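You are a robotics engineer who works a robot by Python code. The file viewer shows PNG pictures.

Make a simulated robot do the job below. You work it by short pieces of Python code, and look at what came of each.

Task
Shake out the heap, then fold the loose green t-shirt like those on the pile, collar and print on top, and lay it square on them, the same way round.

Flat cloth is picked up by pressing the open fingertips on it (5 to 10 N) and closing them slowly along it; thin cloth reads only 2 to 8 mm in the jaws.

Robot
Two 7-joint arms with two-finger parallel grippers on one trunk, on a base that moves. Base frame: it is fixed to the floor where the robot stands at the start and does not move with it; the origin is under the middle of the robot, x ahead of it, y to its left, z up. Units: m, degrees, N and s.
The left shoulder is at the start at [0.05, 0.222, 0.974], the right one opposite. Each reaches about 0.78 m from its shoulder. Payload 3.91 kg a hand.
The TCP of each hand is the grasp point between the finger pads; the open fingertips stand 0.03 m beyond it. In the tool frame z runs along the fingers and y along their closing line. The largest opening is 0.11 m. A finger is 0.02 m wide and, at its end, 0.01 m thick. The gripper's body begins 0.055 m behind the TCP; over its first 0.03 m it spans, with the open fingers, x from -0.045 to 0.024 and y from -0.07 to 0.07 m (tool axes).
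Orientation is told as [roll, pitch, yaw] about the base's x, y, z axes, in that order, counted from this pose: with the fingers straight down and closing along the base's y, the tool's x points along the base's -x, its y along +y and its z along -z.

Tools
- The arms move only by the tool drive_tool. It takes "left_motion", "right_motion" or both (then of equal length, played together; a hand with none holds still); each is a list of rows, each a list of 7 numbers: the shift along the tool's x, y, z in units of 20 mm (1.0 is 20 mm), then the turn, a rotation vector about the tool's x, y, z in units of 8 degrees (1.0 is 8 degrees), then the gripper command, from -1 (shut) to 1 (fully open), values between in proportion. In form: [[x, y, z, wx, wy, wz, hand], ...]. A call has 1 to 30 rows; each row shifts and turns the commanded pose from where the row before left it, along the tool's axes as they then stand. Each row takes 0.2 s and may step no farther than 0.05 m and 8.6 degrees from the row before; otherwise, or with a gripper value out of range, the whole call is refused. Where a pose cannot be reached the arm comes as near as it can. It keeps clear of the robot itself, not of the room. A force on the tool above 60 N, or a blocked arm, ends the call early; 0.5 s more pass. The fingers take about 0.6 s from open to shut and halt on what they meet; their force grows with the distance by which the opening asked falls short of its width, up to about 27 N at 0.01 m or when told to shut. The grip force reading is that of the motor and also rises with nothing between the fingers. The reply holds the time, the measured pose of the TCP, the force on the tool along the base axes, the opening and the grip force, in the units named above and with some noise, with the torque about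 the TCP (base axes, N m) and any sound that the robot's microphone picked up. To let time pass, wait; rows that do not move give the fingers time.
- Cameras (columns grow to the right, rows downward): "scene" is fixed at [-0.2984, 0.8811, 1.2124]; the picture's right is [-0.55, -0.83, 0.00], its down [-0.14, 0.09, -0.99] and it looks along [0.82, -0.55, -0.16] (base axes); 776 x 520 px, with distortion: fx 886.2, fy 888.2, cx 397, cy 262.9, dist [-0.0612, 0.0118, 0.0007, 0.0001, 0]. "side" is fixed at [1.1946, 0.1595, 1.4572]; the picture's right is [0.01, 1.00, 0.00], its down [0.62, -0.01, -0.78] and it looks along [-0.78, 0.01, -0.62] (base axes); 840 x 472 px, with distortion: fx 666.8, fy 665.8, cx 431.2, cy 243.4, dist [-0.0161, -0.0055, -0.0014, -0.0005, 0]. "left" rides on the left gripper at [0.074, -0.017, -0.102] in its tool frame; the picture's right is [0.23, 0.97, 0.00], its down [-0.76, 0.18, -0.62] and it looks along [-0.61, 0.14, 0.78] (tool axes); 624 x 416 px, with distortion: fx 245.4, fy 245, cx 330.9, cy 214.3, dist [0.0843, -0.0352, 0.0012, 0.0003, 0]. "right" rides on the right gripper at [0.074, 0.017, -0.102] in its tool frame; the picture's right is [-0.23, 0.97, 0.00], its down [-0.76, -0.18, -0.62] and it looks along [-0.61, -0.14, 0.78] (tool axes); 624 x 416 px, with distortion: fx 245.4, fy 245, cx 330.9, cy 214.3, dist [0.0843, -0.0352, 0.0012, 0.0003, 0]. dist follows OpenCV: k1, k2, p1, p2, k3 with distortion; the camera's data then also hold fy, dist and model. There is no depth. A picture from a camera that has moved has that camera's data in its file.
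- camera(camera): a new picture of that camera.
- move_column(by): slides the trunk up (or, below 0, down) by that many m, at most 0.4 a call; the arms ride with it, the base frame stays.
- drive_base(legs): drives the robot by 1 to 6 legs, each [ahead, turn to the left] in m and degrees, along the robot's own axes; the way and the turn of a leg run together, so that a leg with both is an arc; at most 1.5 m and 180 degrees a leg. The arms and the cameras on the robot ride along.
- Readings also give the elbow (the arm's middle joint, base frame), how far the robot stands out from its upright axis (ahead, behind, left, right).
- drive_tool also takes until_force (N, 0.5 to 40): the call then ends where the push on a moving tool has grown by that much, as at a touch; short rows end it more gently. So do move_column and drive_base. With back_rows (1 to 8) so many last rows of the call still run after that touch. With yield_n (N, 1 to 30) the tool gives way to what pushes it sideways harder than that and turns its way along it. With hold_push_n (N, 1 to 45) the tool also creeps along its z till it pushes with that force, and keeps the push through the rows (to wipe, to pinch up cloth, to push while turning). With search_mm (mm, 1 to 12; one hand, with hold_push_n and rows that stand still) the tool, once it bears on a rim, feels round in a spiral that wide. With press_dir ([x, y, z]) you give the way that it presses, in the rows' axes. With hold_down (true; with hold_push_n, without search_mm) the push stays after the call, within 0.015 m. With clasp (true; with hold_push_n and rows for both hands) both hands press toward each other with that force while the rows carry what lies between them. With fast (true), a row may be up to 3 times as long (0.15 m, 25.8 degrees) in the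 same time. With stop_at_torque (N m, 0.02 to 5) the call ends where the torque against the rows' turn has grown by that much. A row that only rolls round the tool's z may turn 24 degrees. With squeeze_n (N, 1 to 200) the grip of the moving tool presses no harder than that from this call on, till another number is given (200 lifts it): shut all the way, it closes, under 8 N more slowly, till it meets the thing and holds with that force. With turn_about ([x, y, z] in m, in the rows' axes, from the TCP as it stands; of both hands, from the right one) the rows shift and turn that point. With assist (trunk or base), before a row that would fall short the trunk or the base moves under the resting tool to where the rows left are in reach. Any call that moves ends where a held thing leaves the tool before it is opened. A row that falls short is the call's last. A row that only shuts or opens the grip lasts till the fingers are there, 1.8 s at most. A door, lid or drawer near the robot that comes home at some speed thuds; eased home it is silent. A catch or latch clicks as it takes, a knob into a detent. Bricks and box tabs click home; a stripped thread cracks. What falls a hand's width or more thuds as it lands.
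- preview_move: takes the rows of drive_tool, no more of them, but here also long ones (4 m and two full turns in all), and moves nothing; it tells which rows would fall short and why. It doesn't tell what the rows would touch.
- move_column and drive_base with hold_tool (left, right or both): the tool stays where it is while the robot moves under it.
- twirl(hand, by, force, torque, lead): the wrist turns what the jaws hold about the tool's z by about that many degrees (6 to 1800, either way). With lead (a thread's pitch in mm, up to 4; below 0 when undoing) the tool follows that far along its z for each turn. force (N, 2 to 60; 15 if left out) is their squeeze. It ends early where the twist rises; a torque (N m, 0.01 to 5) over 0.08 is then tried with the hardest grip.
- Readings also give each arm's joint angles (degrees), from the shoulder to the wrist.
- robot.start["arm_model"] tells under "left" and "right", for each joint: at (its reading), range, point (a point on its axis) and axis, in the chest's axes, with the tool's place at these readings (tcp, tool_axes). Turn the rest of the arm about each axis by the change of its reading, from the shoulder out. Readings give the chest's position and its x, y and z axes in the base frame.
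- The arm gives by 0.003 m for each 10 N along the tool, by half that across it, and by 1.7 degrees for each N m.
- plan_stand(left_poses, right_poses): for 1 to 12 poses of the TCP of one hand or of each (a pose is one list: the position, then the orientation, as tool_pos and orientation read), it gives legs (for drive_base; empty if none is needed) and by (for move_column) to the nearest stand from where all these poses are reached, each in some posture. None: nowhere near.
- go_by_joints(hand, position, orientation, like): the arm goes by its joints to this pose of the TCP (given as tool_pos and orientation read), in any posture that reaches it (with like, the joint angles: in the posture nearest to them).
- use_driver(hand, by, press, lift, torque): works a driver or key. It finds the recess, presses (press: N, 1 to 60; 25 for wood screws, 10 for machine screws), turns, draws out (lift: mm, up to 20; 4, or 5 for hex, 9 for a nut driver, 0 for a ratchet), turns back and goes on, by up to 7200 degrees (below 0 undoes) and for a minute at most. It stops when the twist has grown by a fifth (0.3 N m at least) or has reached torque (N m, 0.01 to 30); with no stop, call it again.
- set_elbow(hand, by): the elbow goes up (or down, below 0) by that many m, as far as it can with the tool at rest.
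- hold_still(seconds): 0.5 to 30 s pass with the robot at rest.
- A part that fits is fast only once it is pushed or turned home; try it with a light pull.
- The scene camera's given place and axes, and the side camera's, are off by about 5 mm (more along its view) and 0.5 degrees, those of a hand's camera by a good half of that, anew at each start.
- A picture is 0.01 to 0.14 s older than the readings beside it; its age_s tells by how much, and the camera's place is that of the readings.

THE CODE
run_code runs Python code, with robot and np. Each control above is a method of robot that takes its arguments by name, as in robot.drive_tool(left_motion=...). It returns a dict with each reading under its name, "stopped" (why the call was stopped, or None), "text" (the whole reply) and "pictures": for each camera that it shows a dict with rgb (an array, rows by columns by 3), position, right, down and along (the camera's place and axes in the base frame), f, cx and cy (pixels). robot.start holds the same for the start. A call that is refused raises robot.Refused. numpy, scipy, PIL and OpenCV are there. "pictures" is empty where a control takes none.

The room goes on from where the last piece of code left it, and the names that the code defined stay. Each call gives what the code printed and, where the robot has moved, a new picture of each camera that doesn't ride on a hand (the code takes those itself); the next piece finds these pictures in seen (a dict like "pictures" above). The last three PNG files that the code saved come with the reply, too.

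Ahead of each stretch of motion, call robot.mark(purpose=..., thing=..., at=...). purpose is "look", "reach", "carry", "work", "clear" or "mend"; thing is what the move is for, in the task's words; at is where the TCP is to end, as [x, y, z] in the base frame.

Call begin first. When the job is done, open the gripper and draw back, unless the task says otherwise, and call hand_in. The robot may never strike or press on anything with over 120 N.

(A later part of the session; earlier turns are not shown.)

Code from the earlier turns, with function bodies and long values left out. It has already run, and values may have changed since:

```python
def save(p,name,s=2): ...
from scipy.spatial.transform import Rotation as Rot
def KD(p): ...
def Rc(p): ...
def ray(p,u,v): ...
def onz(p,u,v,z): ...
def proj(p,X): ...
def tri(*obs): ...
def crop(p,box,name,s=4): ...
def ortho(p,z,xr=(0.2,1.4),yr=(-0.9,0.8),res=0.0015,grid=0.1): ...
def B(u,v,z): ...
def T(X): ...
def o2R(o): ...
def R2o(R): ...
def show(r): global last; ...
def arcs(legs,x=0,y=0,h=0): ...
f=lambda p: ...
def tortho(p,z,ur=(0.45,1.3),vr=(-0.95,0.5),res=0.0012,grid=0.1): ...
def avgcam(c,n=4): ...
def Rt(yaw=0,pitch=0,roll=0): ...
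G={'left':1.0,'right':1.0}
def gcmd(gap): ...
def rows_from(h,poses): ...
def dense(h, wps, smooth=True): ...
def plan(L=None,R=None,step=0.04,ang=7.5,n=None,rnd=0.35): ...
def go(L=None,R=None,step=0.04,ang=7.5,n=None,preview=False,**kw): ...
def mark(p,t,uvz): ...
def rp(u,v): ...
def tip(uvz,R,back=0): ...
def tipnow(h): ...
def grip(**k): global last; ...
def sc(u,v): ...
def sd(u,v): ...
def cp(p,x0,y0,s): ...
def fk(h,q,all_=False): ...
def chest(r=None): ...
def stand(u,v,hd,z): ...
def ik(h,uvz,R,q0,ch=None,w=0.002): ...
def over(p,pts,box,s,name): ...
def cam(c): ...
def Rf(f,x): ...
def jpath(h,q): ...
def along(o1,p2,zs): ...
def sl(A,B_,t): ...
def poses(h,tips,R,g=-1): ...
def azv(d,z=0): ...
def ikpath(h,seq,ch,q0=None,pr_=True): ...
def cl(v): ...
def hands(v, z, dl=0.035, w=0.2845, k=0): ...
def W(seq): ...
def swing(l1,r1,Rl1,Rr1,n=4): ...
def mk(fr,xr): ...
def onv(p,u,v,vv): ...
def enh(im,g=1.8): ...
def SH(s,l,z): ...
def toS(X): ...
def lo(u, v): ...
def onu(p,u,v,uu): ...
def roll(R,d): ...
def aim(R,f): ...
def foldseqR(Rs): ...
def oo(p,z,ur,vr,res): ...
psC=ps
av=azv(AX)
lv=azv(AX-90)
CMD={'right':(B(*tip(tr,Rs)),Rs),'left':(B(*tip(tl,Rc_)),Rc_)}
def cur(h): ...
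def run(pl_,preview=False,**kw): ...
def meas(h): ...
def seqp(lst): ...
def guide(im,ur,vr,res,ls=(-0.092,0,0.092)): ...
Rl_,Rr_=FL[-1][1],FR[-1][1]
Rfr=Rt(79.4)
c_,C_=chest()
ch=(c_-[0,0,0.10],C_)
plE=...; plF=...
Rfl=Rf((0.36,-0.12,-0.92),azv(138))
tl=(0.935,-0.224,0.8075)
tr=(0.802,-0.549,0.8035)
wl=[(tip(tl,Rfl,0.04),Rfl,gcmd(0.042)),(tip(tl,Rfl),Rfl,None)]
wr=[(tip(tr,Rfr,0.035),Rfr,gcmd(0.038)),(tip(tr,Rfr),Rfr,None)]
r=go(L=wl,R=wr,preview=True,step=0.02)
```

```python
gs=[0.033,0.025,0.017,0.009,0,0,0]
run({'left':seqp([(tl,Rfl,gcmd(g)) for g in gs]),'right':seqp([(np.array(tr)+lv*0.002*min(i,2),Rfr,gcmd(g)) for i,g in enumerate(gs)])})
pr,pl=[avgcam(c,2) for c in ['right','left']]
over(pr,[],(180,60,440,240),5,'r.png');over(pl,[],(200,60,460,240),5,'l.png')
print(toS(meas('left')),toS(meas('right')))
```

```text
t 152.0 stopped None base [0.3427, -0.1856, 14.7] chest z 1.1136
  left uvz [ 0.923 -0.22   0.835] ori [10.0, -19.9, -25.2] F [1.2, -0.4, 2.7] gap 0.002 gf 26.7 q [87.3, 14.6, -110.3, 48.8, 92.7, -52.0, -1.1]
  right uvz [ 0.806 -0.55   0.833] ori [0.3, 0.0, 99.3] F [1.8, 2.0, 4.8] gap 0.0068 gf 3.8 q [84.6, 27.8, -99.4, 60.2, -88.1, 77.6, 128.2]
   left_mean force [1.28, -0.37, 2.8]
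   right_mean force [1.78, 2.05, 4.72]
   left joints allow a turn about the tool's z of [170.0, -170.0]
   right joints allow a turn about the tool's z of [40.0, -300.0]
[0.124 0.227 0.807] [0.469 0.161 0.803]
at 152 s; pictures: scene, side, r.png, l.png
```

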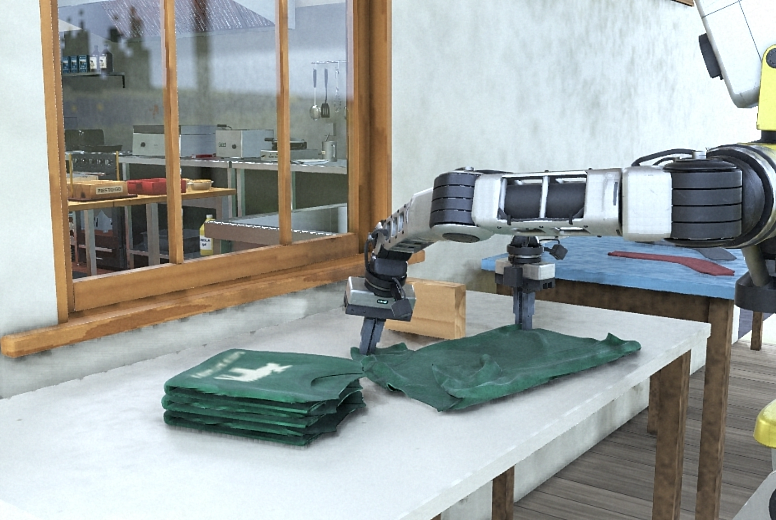

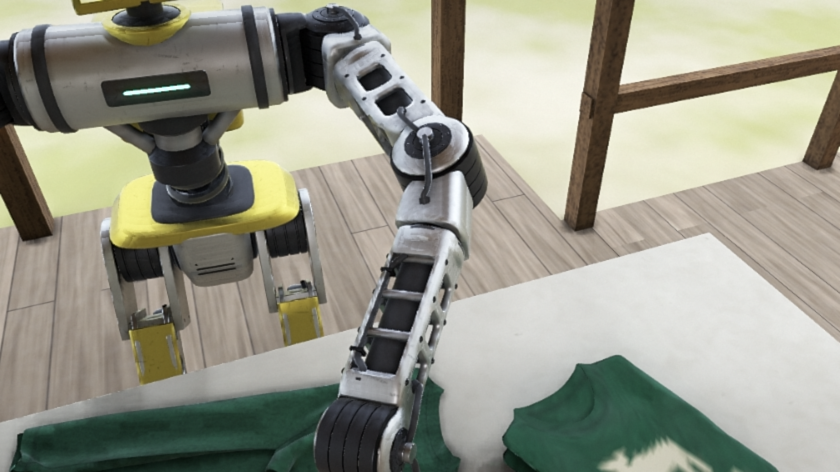

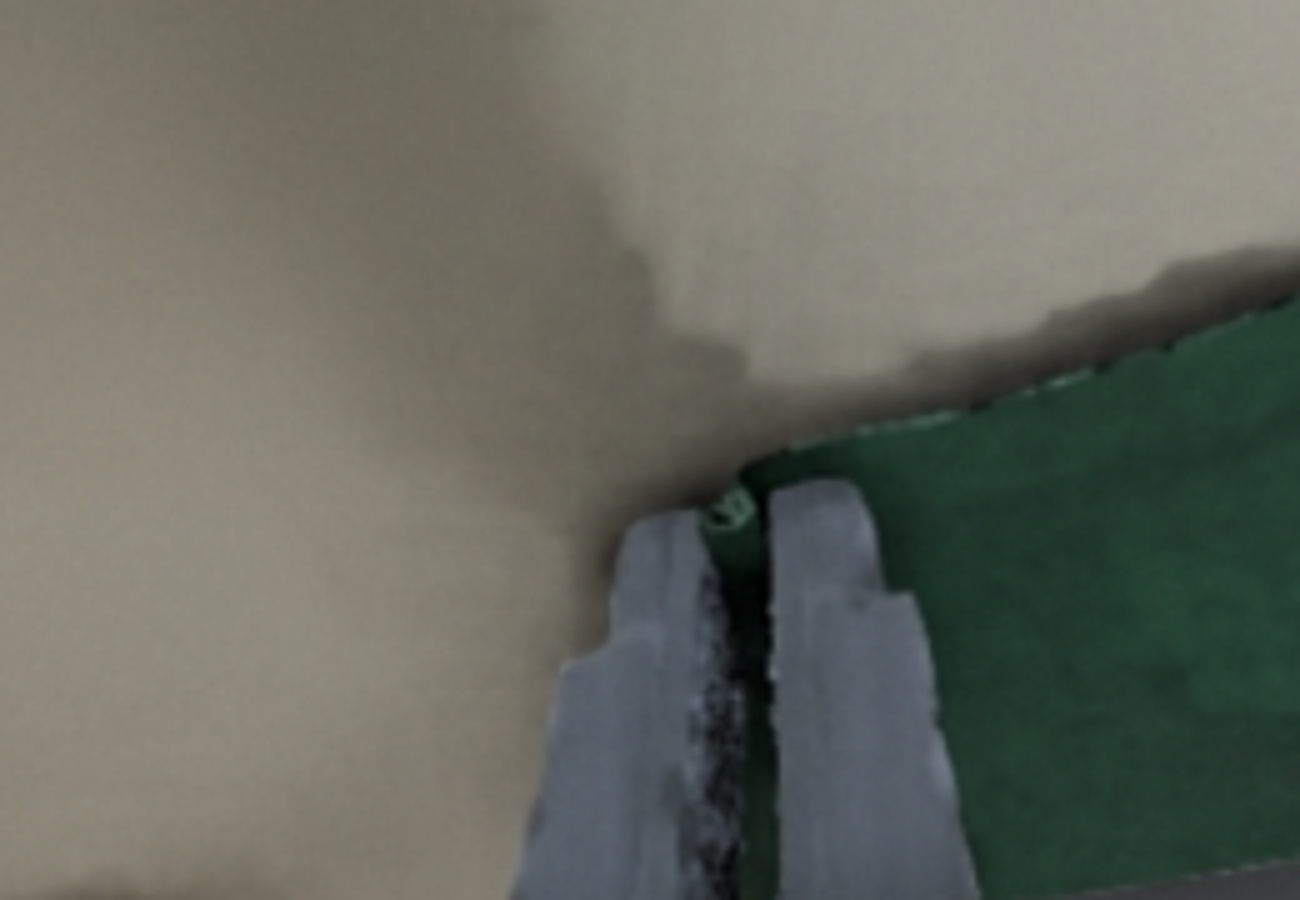

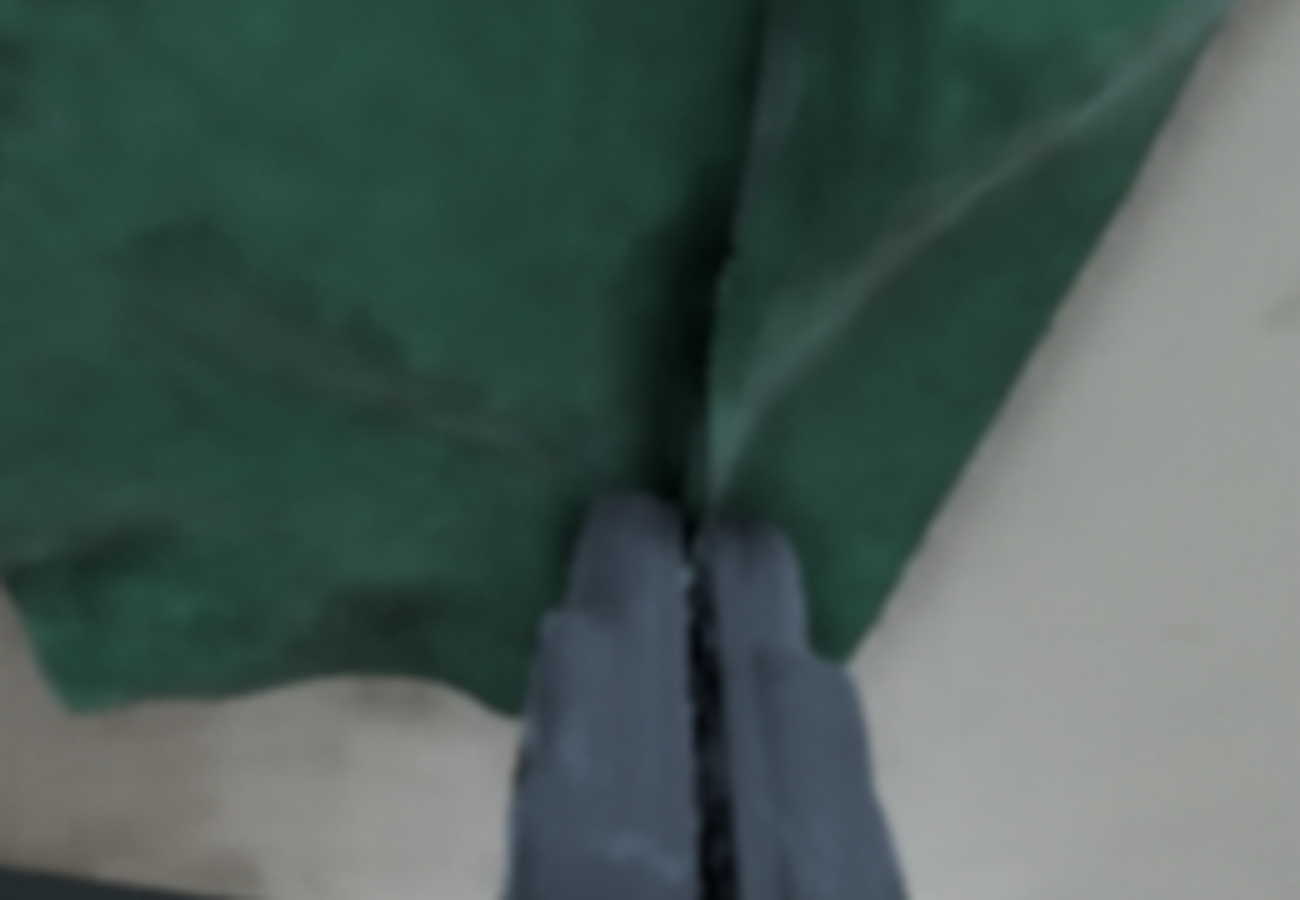

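```python
def tilt(R,axis,d): return Rot.from_rotvec(B(*axis)*np.radians(d)).as_matrix()@R
FR=[(SH(0.469,l,z),tilt(Rfr,-av,t)) for l,z,t in [(0.156,0.826,3),(0.135,0.85,10),(0.10,0.862,18),(0.06,0.848,27),(0.034,0.824,33)]]
FL=[(SH(s,l,z),Rf(f,azv(x))) for s,l,z,f,x in [(0.127,0.217,0.845,(0.36,-0.12,-0.92),128),(0.137,0.175,0.90,(0.3,-0.1,-0.95),105),(0.147,0.10,0.93,(0.2,-0.08,-1),75),(0.143,0.01,0.895,(0.1,-0.05,-1),48),(0.135,-0.058,0.84,(0.05,0,-1),30)]]
print(T(FR[-1][1][:,2]))
r=go(L=W(FL),R=W(FR),preview=True)
if 'every row' in r['text']:
    mark('work','fold the far side of the green t-shirt',FR[-1][0])
    go(L=W(FL),R=W(FR),step=0.028)
    ps,pd,pr,pl=[cam(c) for c in ['scene','side','right','left']]
    crop(ps,(350,260,700,430),'b.png',4)
    guide(enh(tortho(pr,0.812,(0.5,0.95),(-0.65,-0.15),0.0005,0.05),1.3),(0.5,0.95),(-0.65,-0.15),0.0005).save('a.png');save(pl,'l.png')
```

```text
[ 0.535 -0.1   -0.839]
every row is in reach
t 155.7 stopped None base [0.3427, -0.1856, 14.7] chest z 1.1134
  left uvz [ 0.65  -0.182  0.869] ori [1.1, 2.2, -129.8] F [1.9, 1.1, 0.6] gap 0.002 gf 27.0 q [102.7, 40.2, -115.9, 118.4, 87.7, -69.7, -67.9]
  right uvz [ 0.665 -0.524  0.848] ori [-32.8, 0.0, 99.4] F [1.8, 3.1, 1.5] gap 0.0034 gf 27.2 q [64.5, 55.0, -85.3, 127.7, -144.1, 80.4, 172.4]
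   left joints allow a turn about the tool's z of [100.0, -240.0]
   right joints allow a turn about the tool's z of [30.0, -360.0]
at 156 s; pictures: scene, side, b.png, a.png, l.png
```

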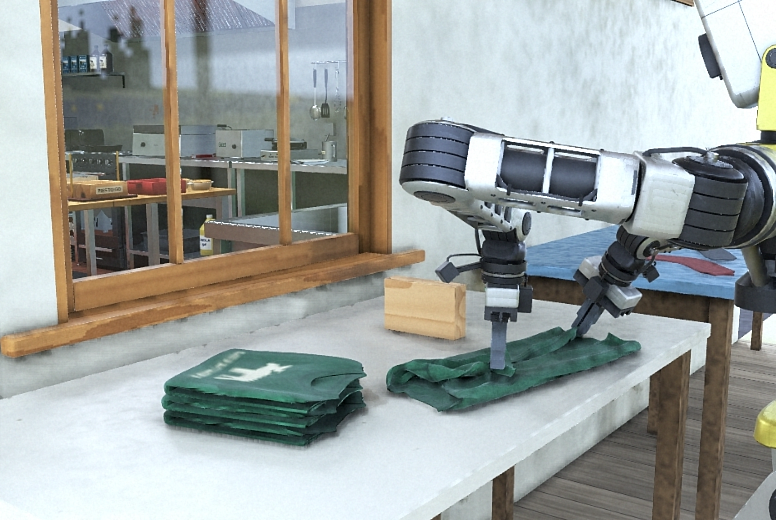

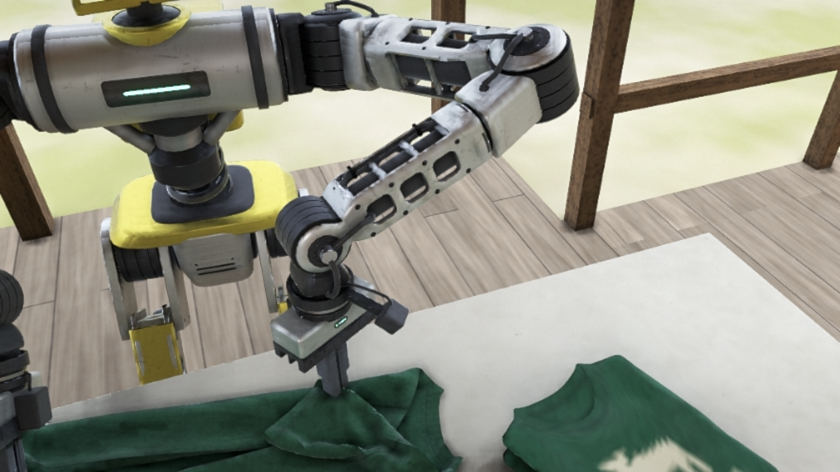

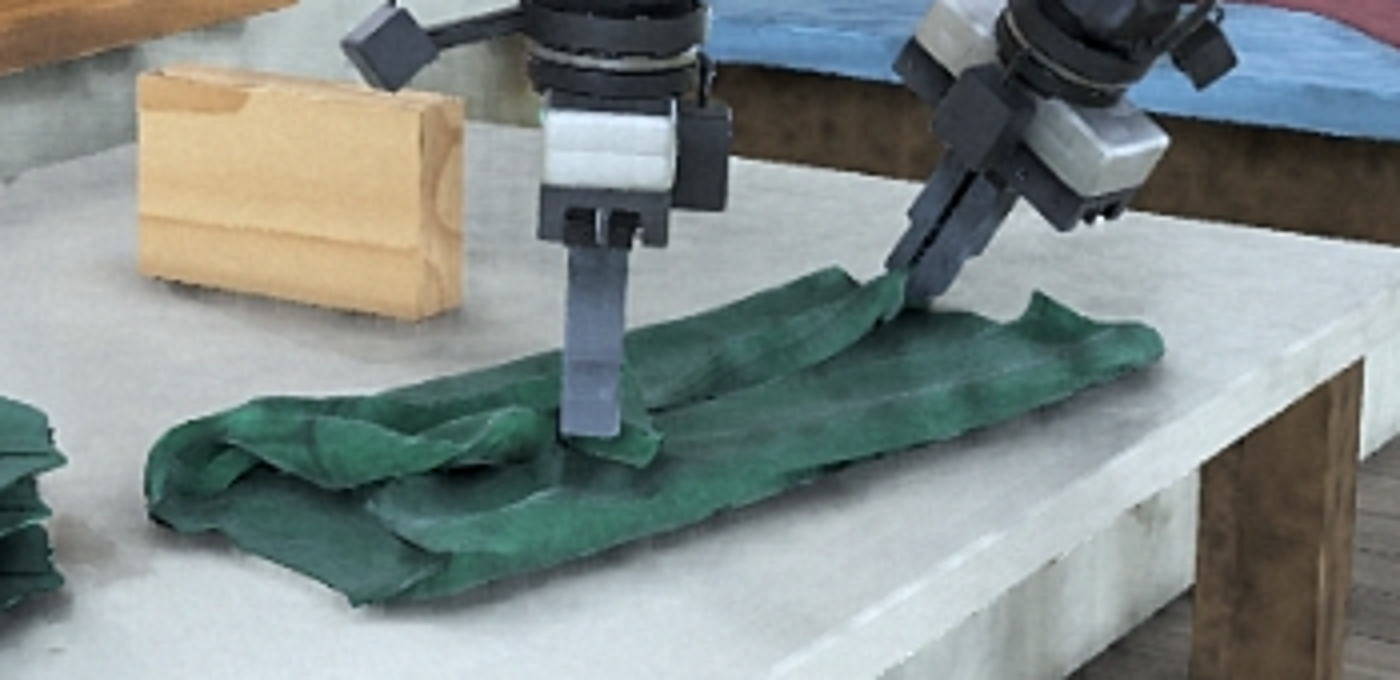

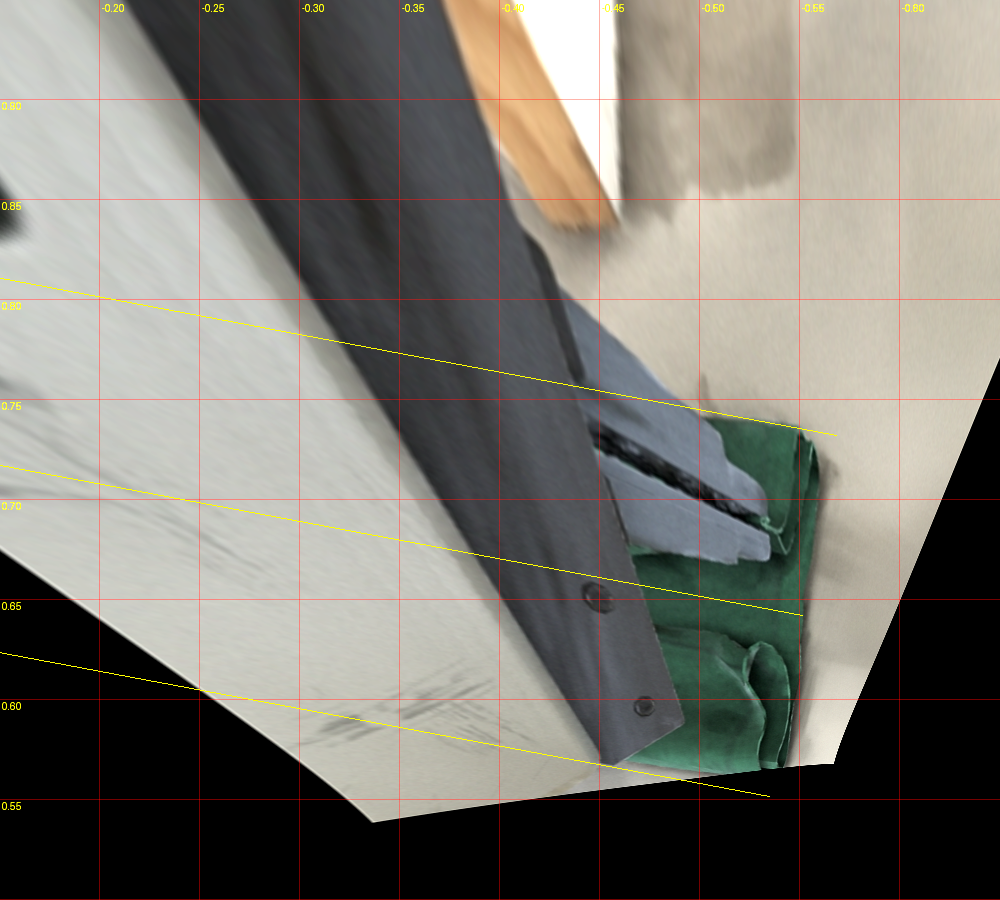

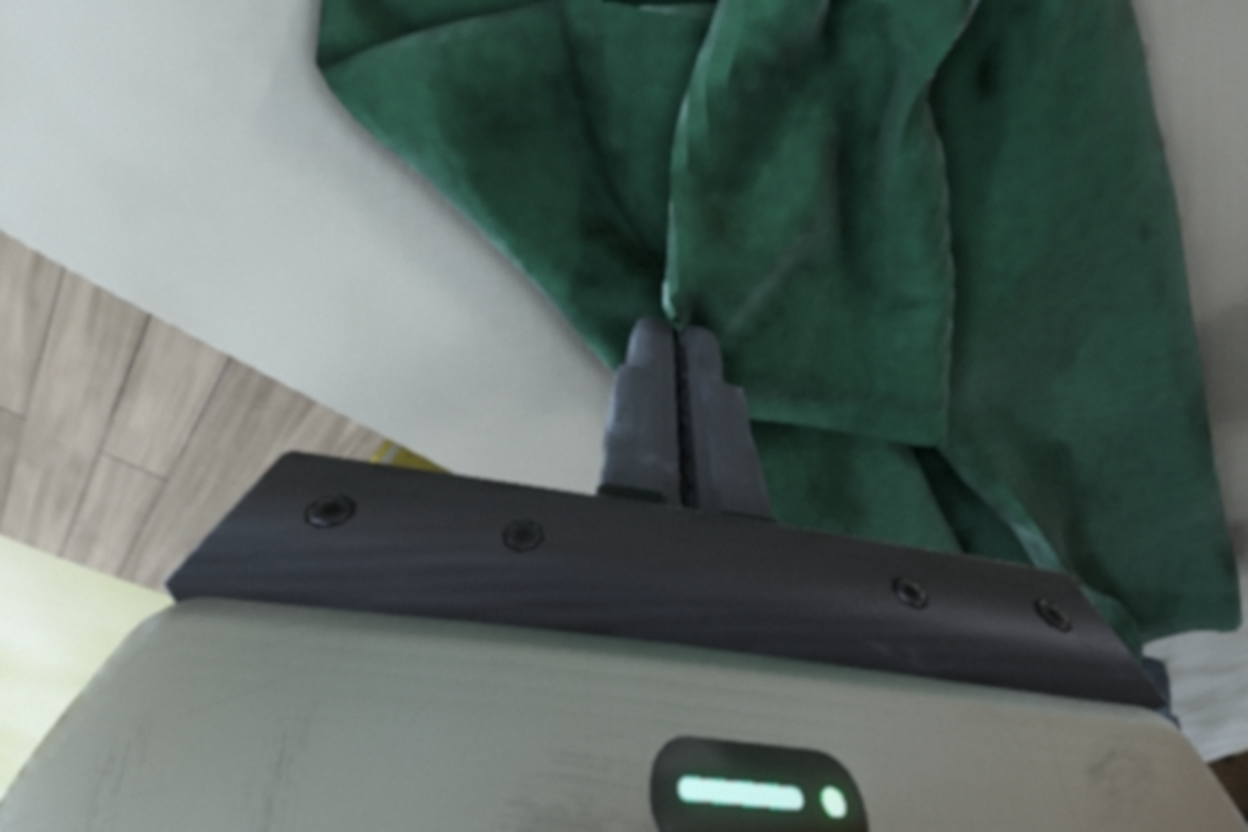

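```python
guide(enh(tortho(pl,0.815,(0.5,0.9),(-0.6,0.0),0.0005,0.05),1.3),(0.5,0.9),(-0.6,0.0),0.0005).save('a.png')
crop(ps,(375,335,535,425),'b.png',8)
guide(enh(tortho(pd,0.815,(0.5,0.9),(-0.6,0.0),0.0005,0.05),1.4),(0.5,0.9),(-0.6,0.0),0.0005).save('c.png')
```

```text
at 156 s; pictures: a.png, b.png, c.png
```

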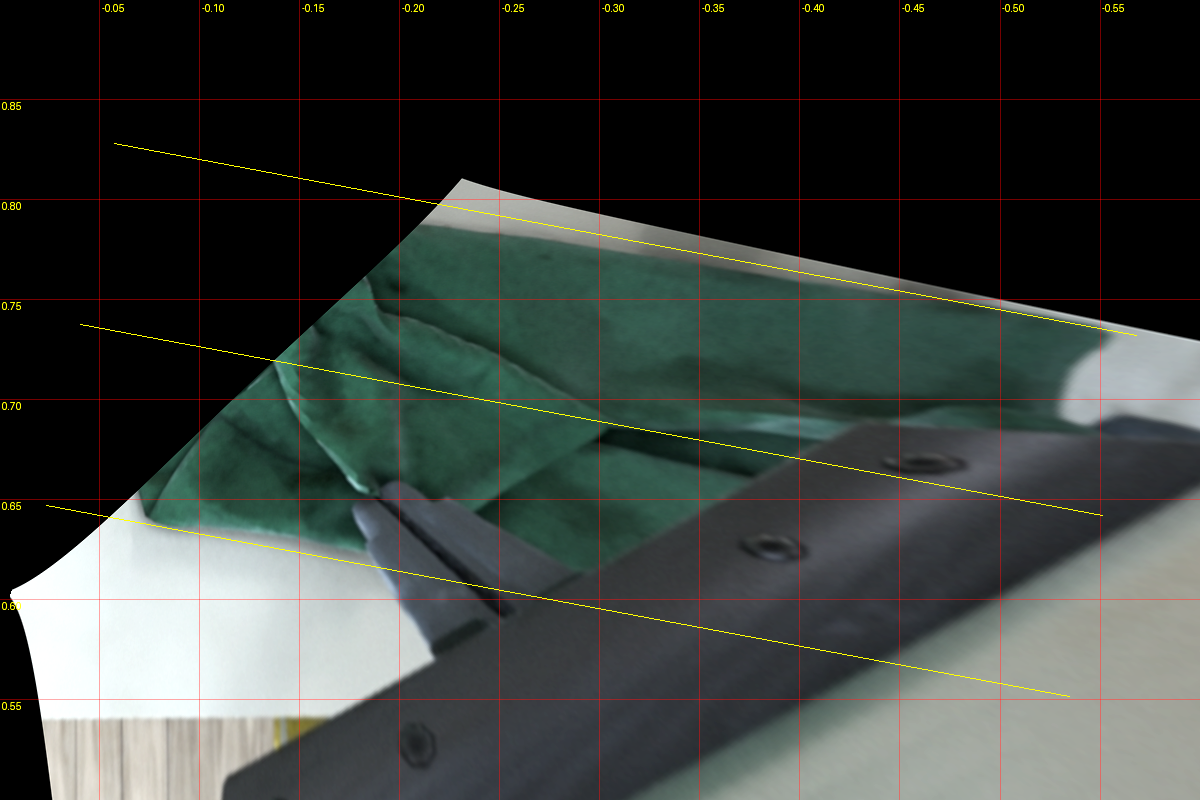

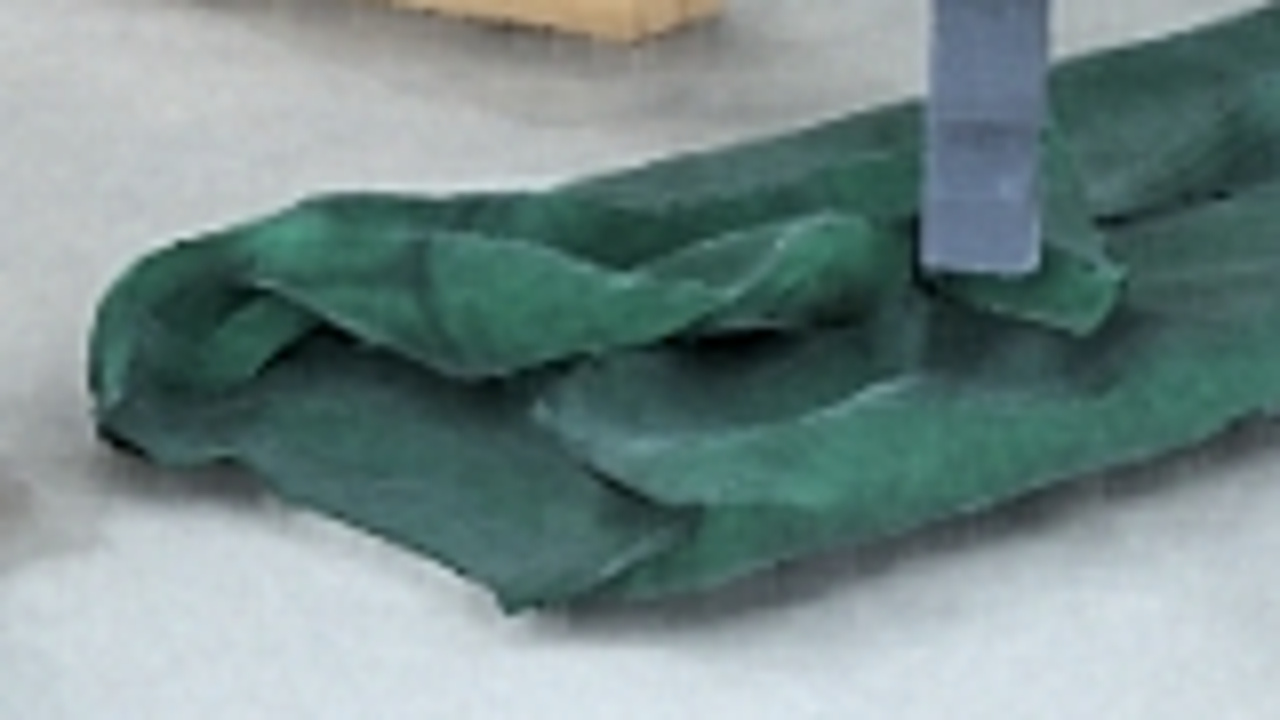

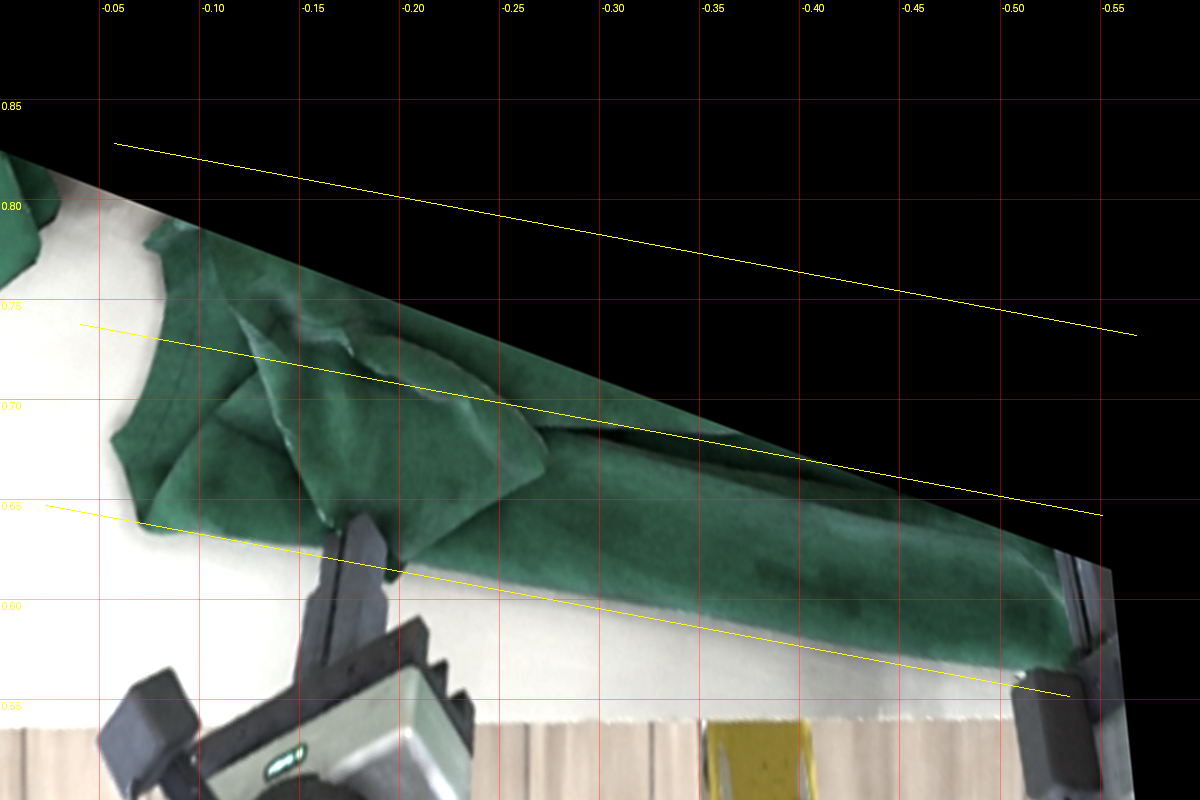

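```python
Rl_,Rr_=FL[-1][1],FR[-1][1]
go(L=W([(SH(0.137,-0.045,0.829),Rl_)]),R=W([(SH(0.469,0.030,0.819),Rr_)]),n=3)
mark('clear','green t-shirt',SH(0.15,-0.05,0.95))
g=gcmd(0.018)
run({'left':seqp([(SH(0.137,-0.045,0.829),Rl_,g),(SH(0.137,-0.046,0.83),Rl_,gcmd(0.022)),(SH(0.137,-0.05,0.84),Rl_,gcmd(0.025)),(SH(0.14,-0.055,0.86),Rl_,gcmd(0.025)),(SH(0.145,-0.055,0.89),Rl_,gcmd(0.03))]),
     'right':seqp([(SH(0.469,0.030,0.821),Rr_,g),(SH(0.469,0.027,0.823),Rr_,gcmd(0.02)),(SH(0.472,0.015,0.83),Rr_,gcmd(0.02)),(SH(0.478,0.005,0.848),Rr_,gcmd(0.02)),(SH(0.48,0.01,0.88),Rr_,gcmd(0.03))])})
def HR(x,pl,pa): # fingers down, leaning pl degrees toward +l and pa degrees toward +a
    return Rf(lv*np.tan(np.radians(pl))+av*np.tan(np.radians(pa))-np.array([0,0,1.]),x)
RLh=HR(-lv,10,5);RRh=HR(lv,-12,5)
wl=[(tip(SH(0.3,-0.07,0.99),sl(Rl_,RLh,0.6)),sl(Rl_,RLh,0.6),gcmd(0.046))]
wr=[(tip(SH(0.47,0.06,0.97),RRh),RRh,gcmd(0.046))]
r=go(L=wl+W([(SH(0.468,-0.062,0.87),RLh),(SH(0.468,-0.062,0.805),RLh)]),R=wr+W([(SH(0.468,0.066,0.87),RRh),(SH(0.468,0.066,0.805),RRh)]),preview=True)
ps,pd=cam('scene'),cam('side');crop(ps,(350,260,700,430),'b.png',4)
for nm,(u,v) in {'hip':(731,352),'leg':(690,515)}.items(): print(nm,onv(psC,u,v,-0.14))
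```

```text
t 160.6 stopped None base [0.3427, -0.1856, 14.7] chest z 1.1134
  left uvz [ 0.663 -0.186  0.86 ] ori [1.2, 2.2, -129.7] F [0.5, 0.0, -0.8] gap 0.002 gf 27.3 q [101.0, 38.5, -115.9, 114.8, 87.4, -69.0, -69.4]
  right uvz [ 0.661 -0.524  0.843] ori [-32.7, 0.0, 99.4] F [1.9, 3.7, 1.4] gap 0.0034 gf 26.9 q [63.9, 55.0, -85.8, 128.0, -144.9, 80.2, 172.9]
   left joints allow a turn about the tool's z of [100.0, -240.0]
   right joints allow a turn about the tool's z of [30.0, -360.0]
t 162.4 stopped None base [0.3426, -0.1856, 14.7] chest z 1.1131
  left uvz [ 0.651 -0.192  0.92 ] ori [1.2, 2.3, -129.7] F [0.7, 0.6, 0.7] gap 0.0301 gf 0.0 q [107.5, 39.8, -110.7, 118.4, 95.0, -75.3, -68.7]
  right uvz [ 0.64  -0.531  0.905] ori [-32.8, 0.0, 99.4] F [0.8, 4.0, 0.5] gap 0.0304 gf 0.0 q [66.2, 59.2, -76.2, 136.6, -135.5, 88.4, 170.3]
   left joints allow a turn about the tool's z of [100.0, -240.0]
   right joints allow a turn about the tool's z of [40.0, -360.0]
every row is in reach
hip [ 0.307 -0.14   0.929]
leg [ 0.343 -0.14   0.708]
at 162 s; pictures: scene, side, b.png
```

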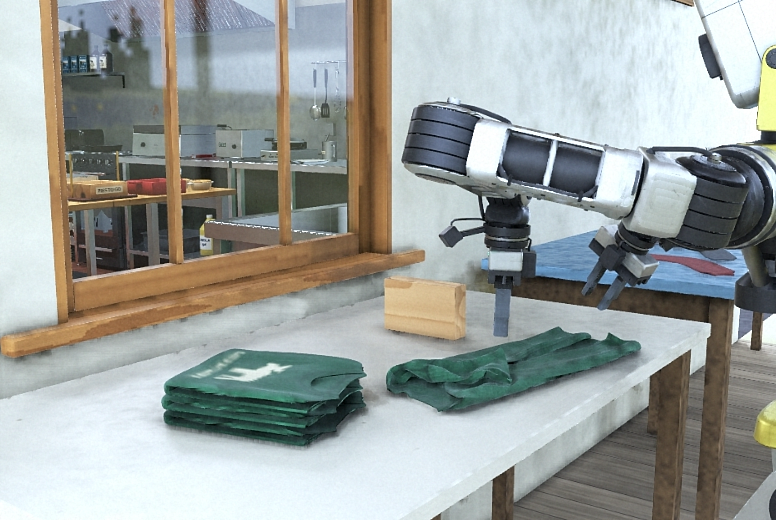

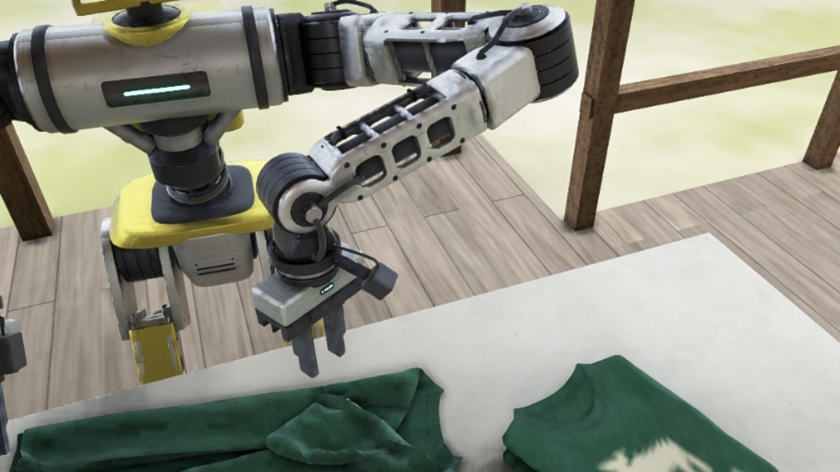

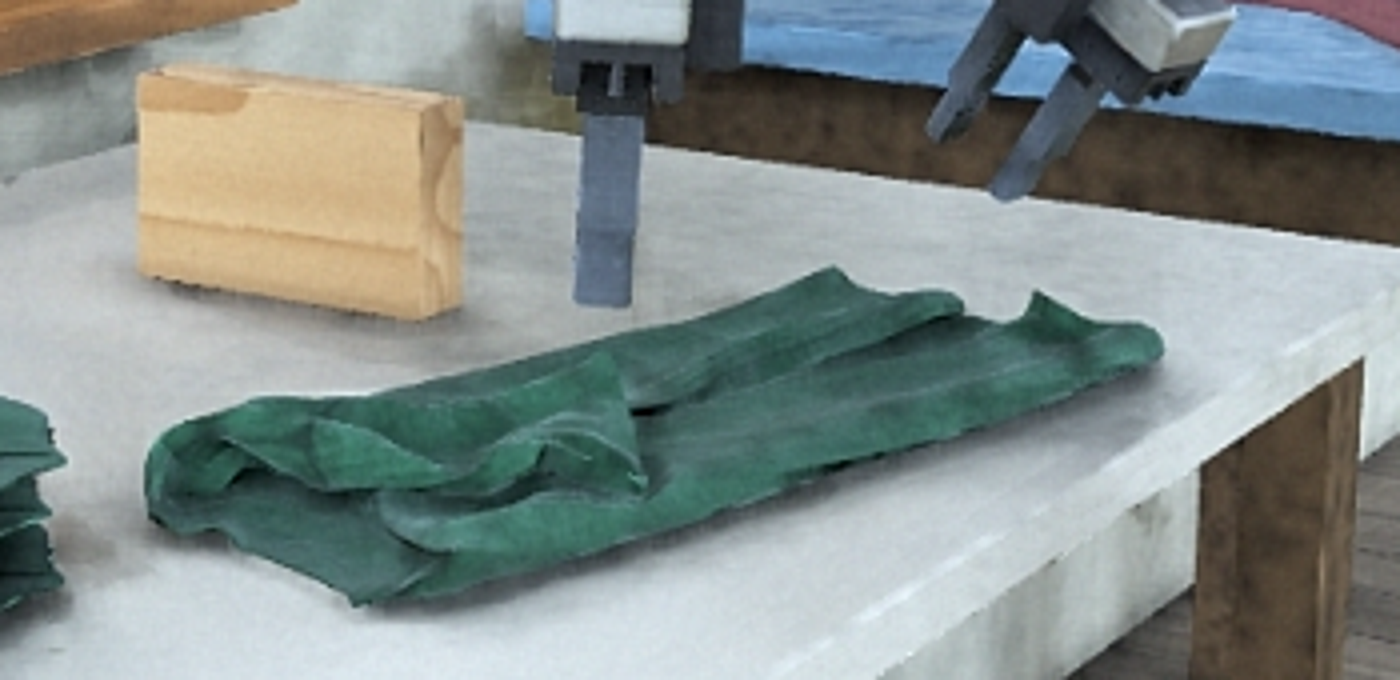

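```python
mark('reach','hem of the green t-shirt',SH(0.468,0,0.835))
wl=[(tip(SH(0.26,-0.075,1.0),RLh),RLh,gcmd(0.046))]
wr=[(tip(SH(0.47,0.066,0.95),RRh),RRh,gcmd(0.046))]
go(L=wl,R=wr,ang=8.3)
ps,pd,pr,pl=[avgcam(c,3) for c in ['scene','side','right','left']];plG,prG=pl,pr
guide(enh(tortho(pl,0.815,(0.5,0.9),(-0.6,0.0),0.0005,0.05),1.4),(0.5,0.9),(-0.6,0.0),0.0005).save('a.png')
guide(enh(tortho(pr,0.812,(0.5,0.8),(-0.62,-0.38),0.0003,0.025),1.4),(0.5,0.8),(-0.62,-0.38),0.0003).save('c.png')
```

```text
t 166.2 stopped None base [0.3426, -0.1856, 14.7] chest z 1.1124
  left uvz [ 0.606 -0.303  1.03 ] ori [5.3, -9.6, 8.7] F [-0.5, 1.9, -0.1] gap 0.045 gf 0.0 q [128.1, 15.5, -106.0, 113.1, 112.7, -77.4, 84.2]
  right uvz [ 0.719 -0.538  0.978] ori [-5.3, -12.4, -169.6] F [-0.3, 0.9, 0.7] gap 0.0454 gf 0.0 q [88.7, 39.6, -78.4, 81.1, -79.7, 105.0, 49.1]
   left joints allow a turn about the tool's z of [260.0, -120.0]
   right joints allow a turn about the tool's z of [120.0, -220.0]
at 166 s; pictures: scene, side, a.png, c.png
```

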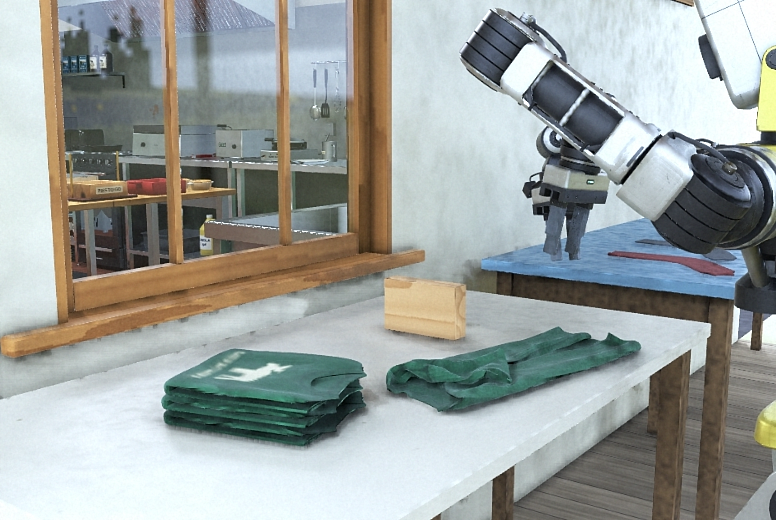

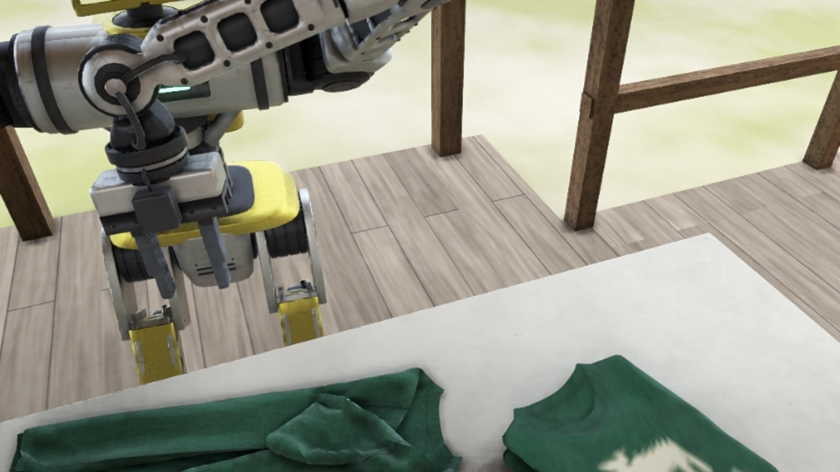

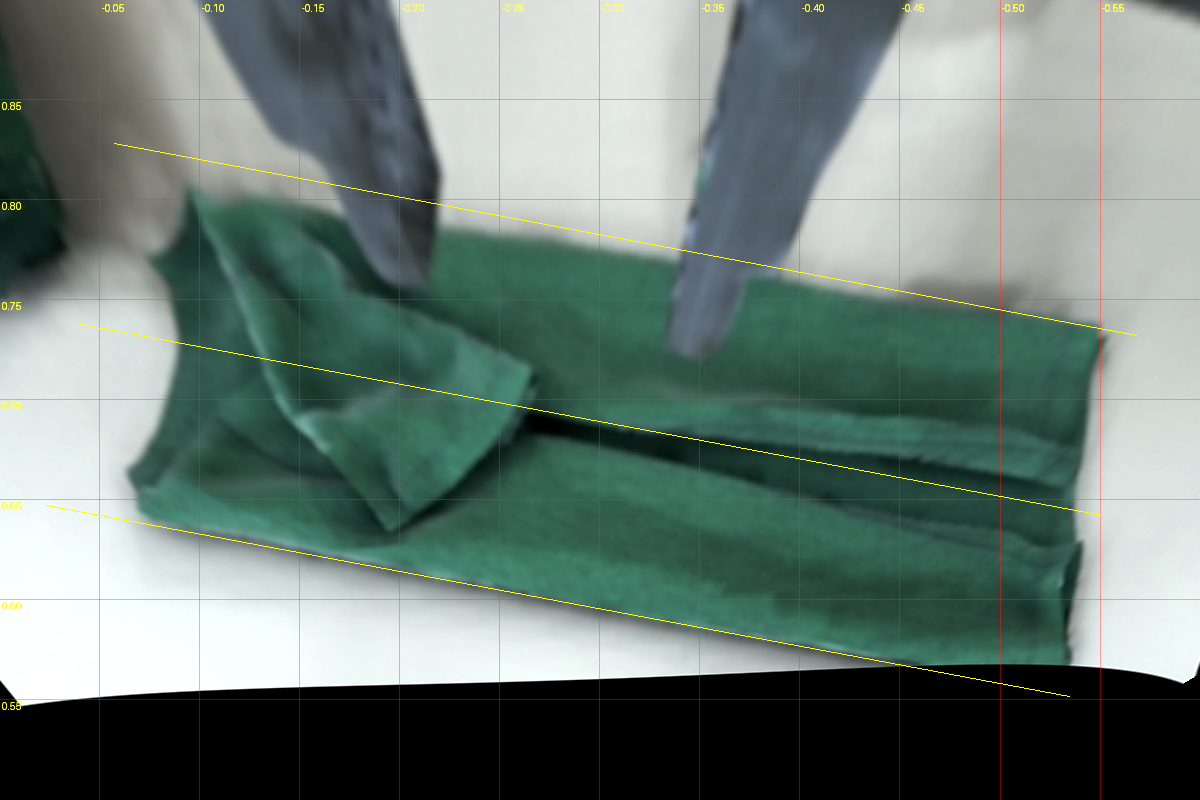

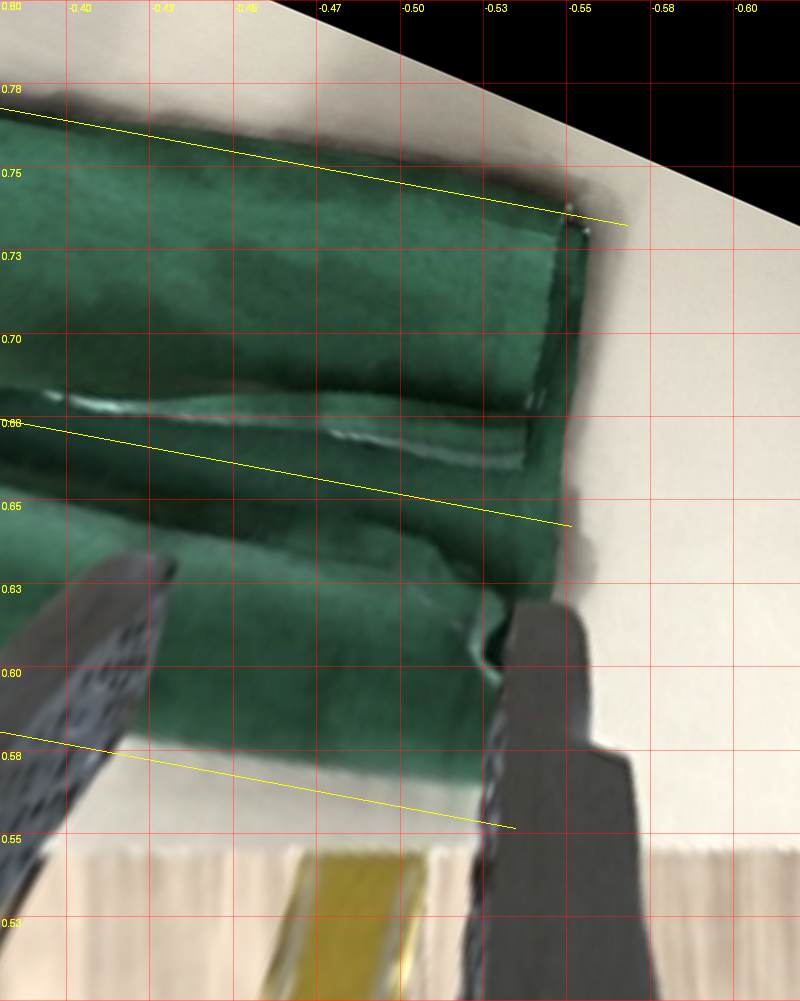

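```python
tl=SH(0.487,-0.055,0.806);tr=SH(0.476,0.068,0.806)
wl=W([(SH(0.47,-0.058,0.89),RLh),(tl+[0,0,0.025],RLh)]);wr=W([(tr+[0,0,0.08],RRh),(tr+[0,0,0.025],RRh)])
r=go(L=wl+W([(tl,RLh)]),R=wr+W([(tr,RRh)]),preview=True)
if 'every row' in r['text']:
    p1=plan(wl,wr,0.04)
    for h,X,R in (('left',tl,RLh),('right',tr,RRh)): p1[h]+=seqp([(X+[0,0,dz],R,G[h]) for dz in (0.012,0.004,0)])
    run(p1)
    print(toS(meas('left')),toS(meas('right')))
    pr,pl=[avgcam(c,2) for c in ['right','left']]
    over(pr,[],(180,40,440,240),5,'r.png');over(pl,[],(200,40,460,240),5,'l.png')
```

```text
left hand would fall short: row 7, 8, 9 (row 7: joint 2 at its end (1 is at the shoulder); short by 0.005 m and 0.0 degrees; no clear posture reaches the last pose from here; it does with the tool turned by [-15.0, -2.0, -3.0] degrees about the base axes; with assist the robot looks for a place from which the rows are in reach)
at 166 s; pictures: scene, side
```

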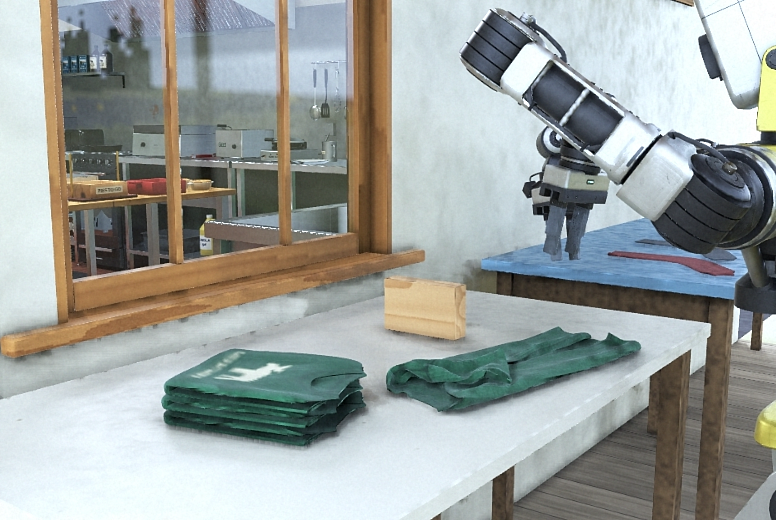

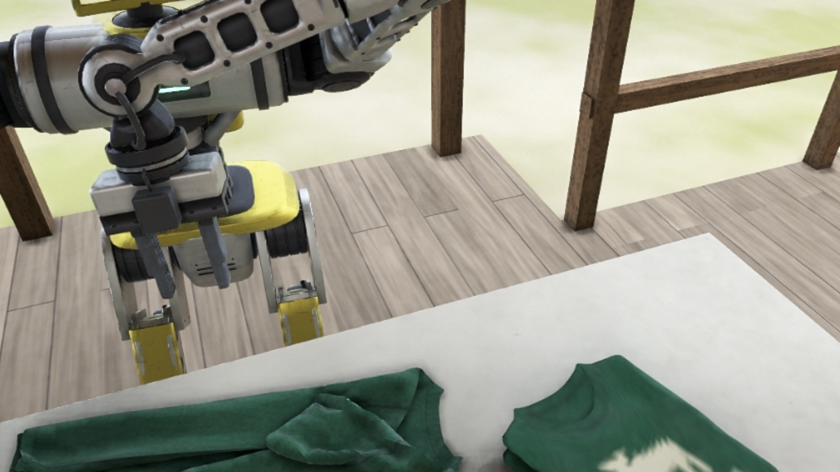

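```python
RLh=HR(-lv,0,3);RRh=HR(lv,-18,5)
tl=SH(0.487,-0.055,0.8045);tr=SH(0.476,0.068,0.807)
wl=W([(SH(0.47,-0.058,0.89),RLh),(tl+[0,0,0.025],RLh)]);wr=W([(tr+[0,0,0.08],RRh),(tr+[0,0,0.025],RRh)])
r=go(L=wl+W([(tl,RLh)]),R=wr+W([(tr,RRh)]),preview=True)
if 'every row' in r['text']:
    p1=plan(wl,wr,0.04)
    for h,X,R in (('left',tl,RLh),('right',tr,RRh)): p1[h]+=seqp([(X+[0,0,dz],R,G[h]) for dz in (0.012,0.004,0)])
    run(p1)
    print(toS(meas('left')),toS(meas('right')))
    pr,pl=[avgcam(c,2) for c in ['right','left']]
    over(pr,[],(180,40,440,240),5,'r.png');over(pl,[],(200,40,460,240),5,'l.png')
```

```text
left hand would fall short: row 8, 9 (row 8: joint 2 at its end (1 is at the shoulder); short by 0.033 m and 0.0 degrees; no clear posture reaches the last pose from here; it does with the tool turned by [-15.0, -2.0, 0.0] degrees about the base axes; with assist the robot looks for a place from which the rows are in reach)
at 166 s; pictures: scene, side
```

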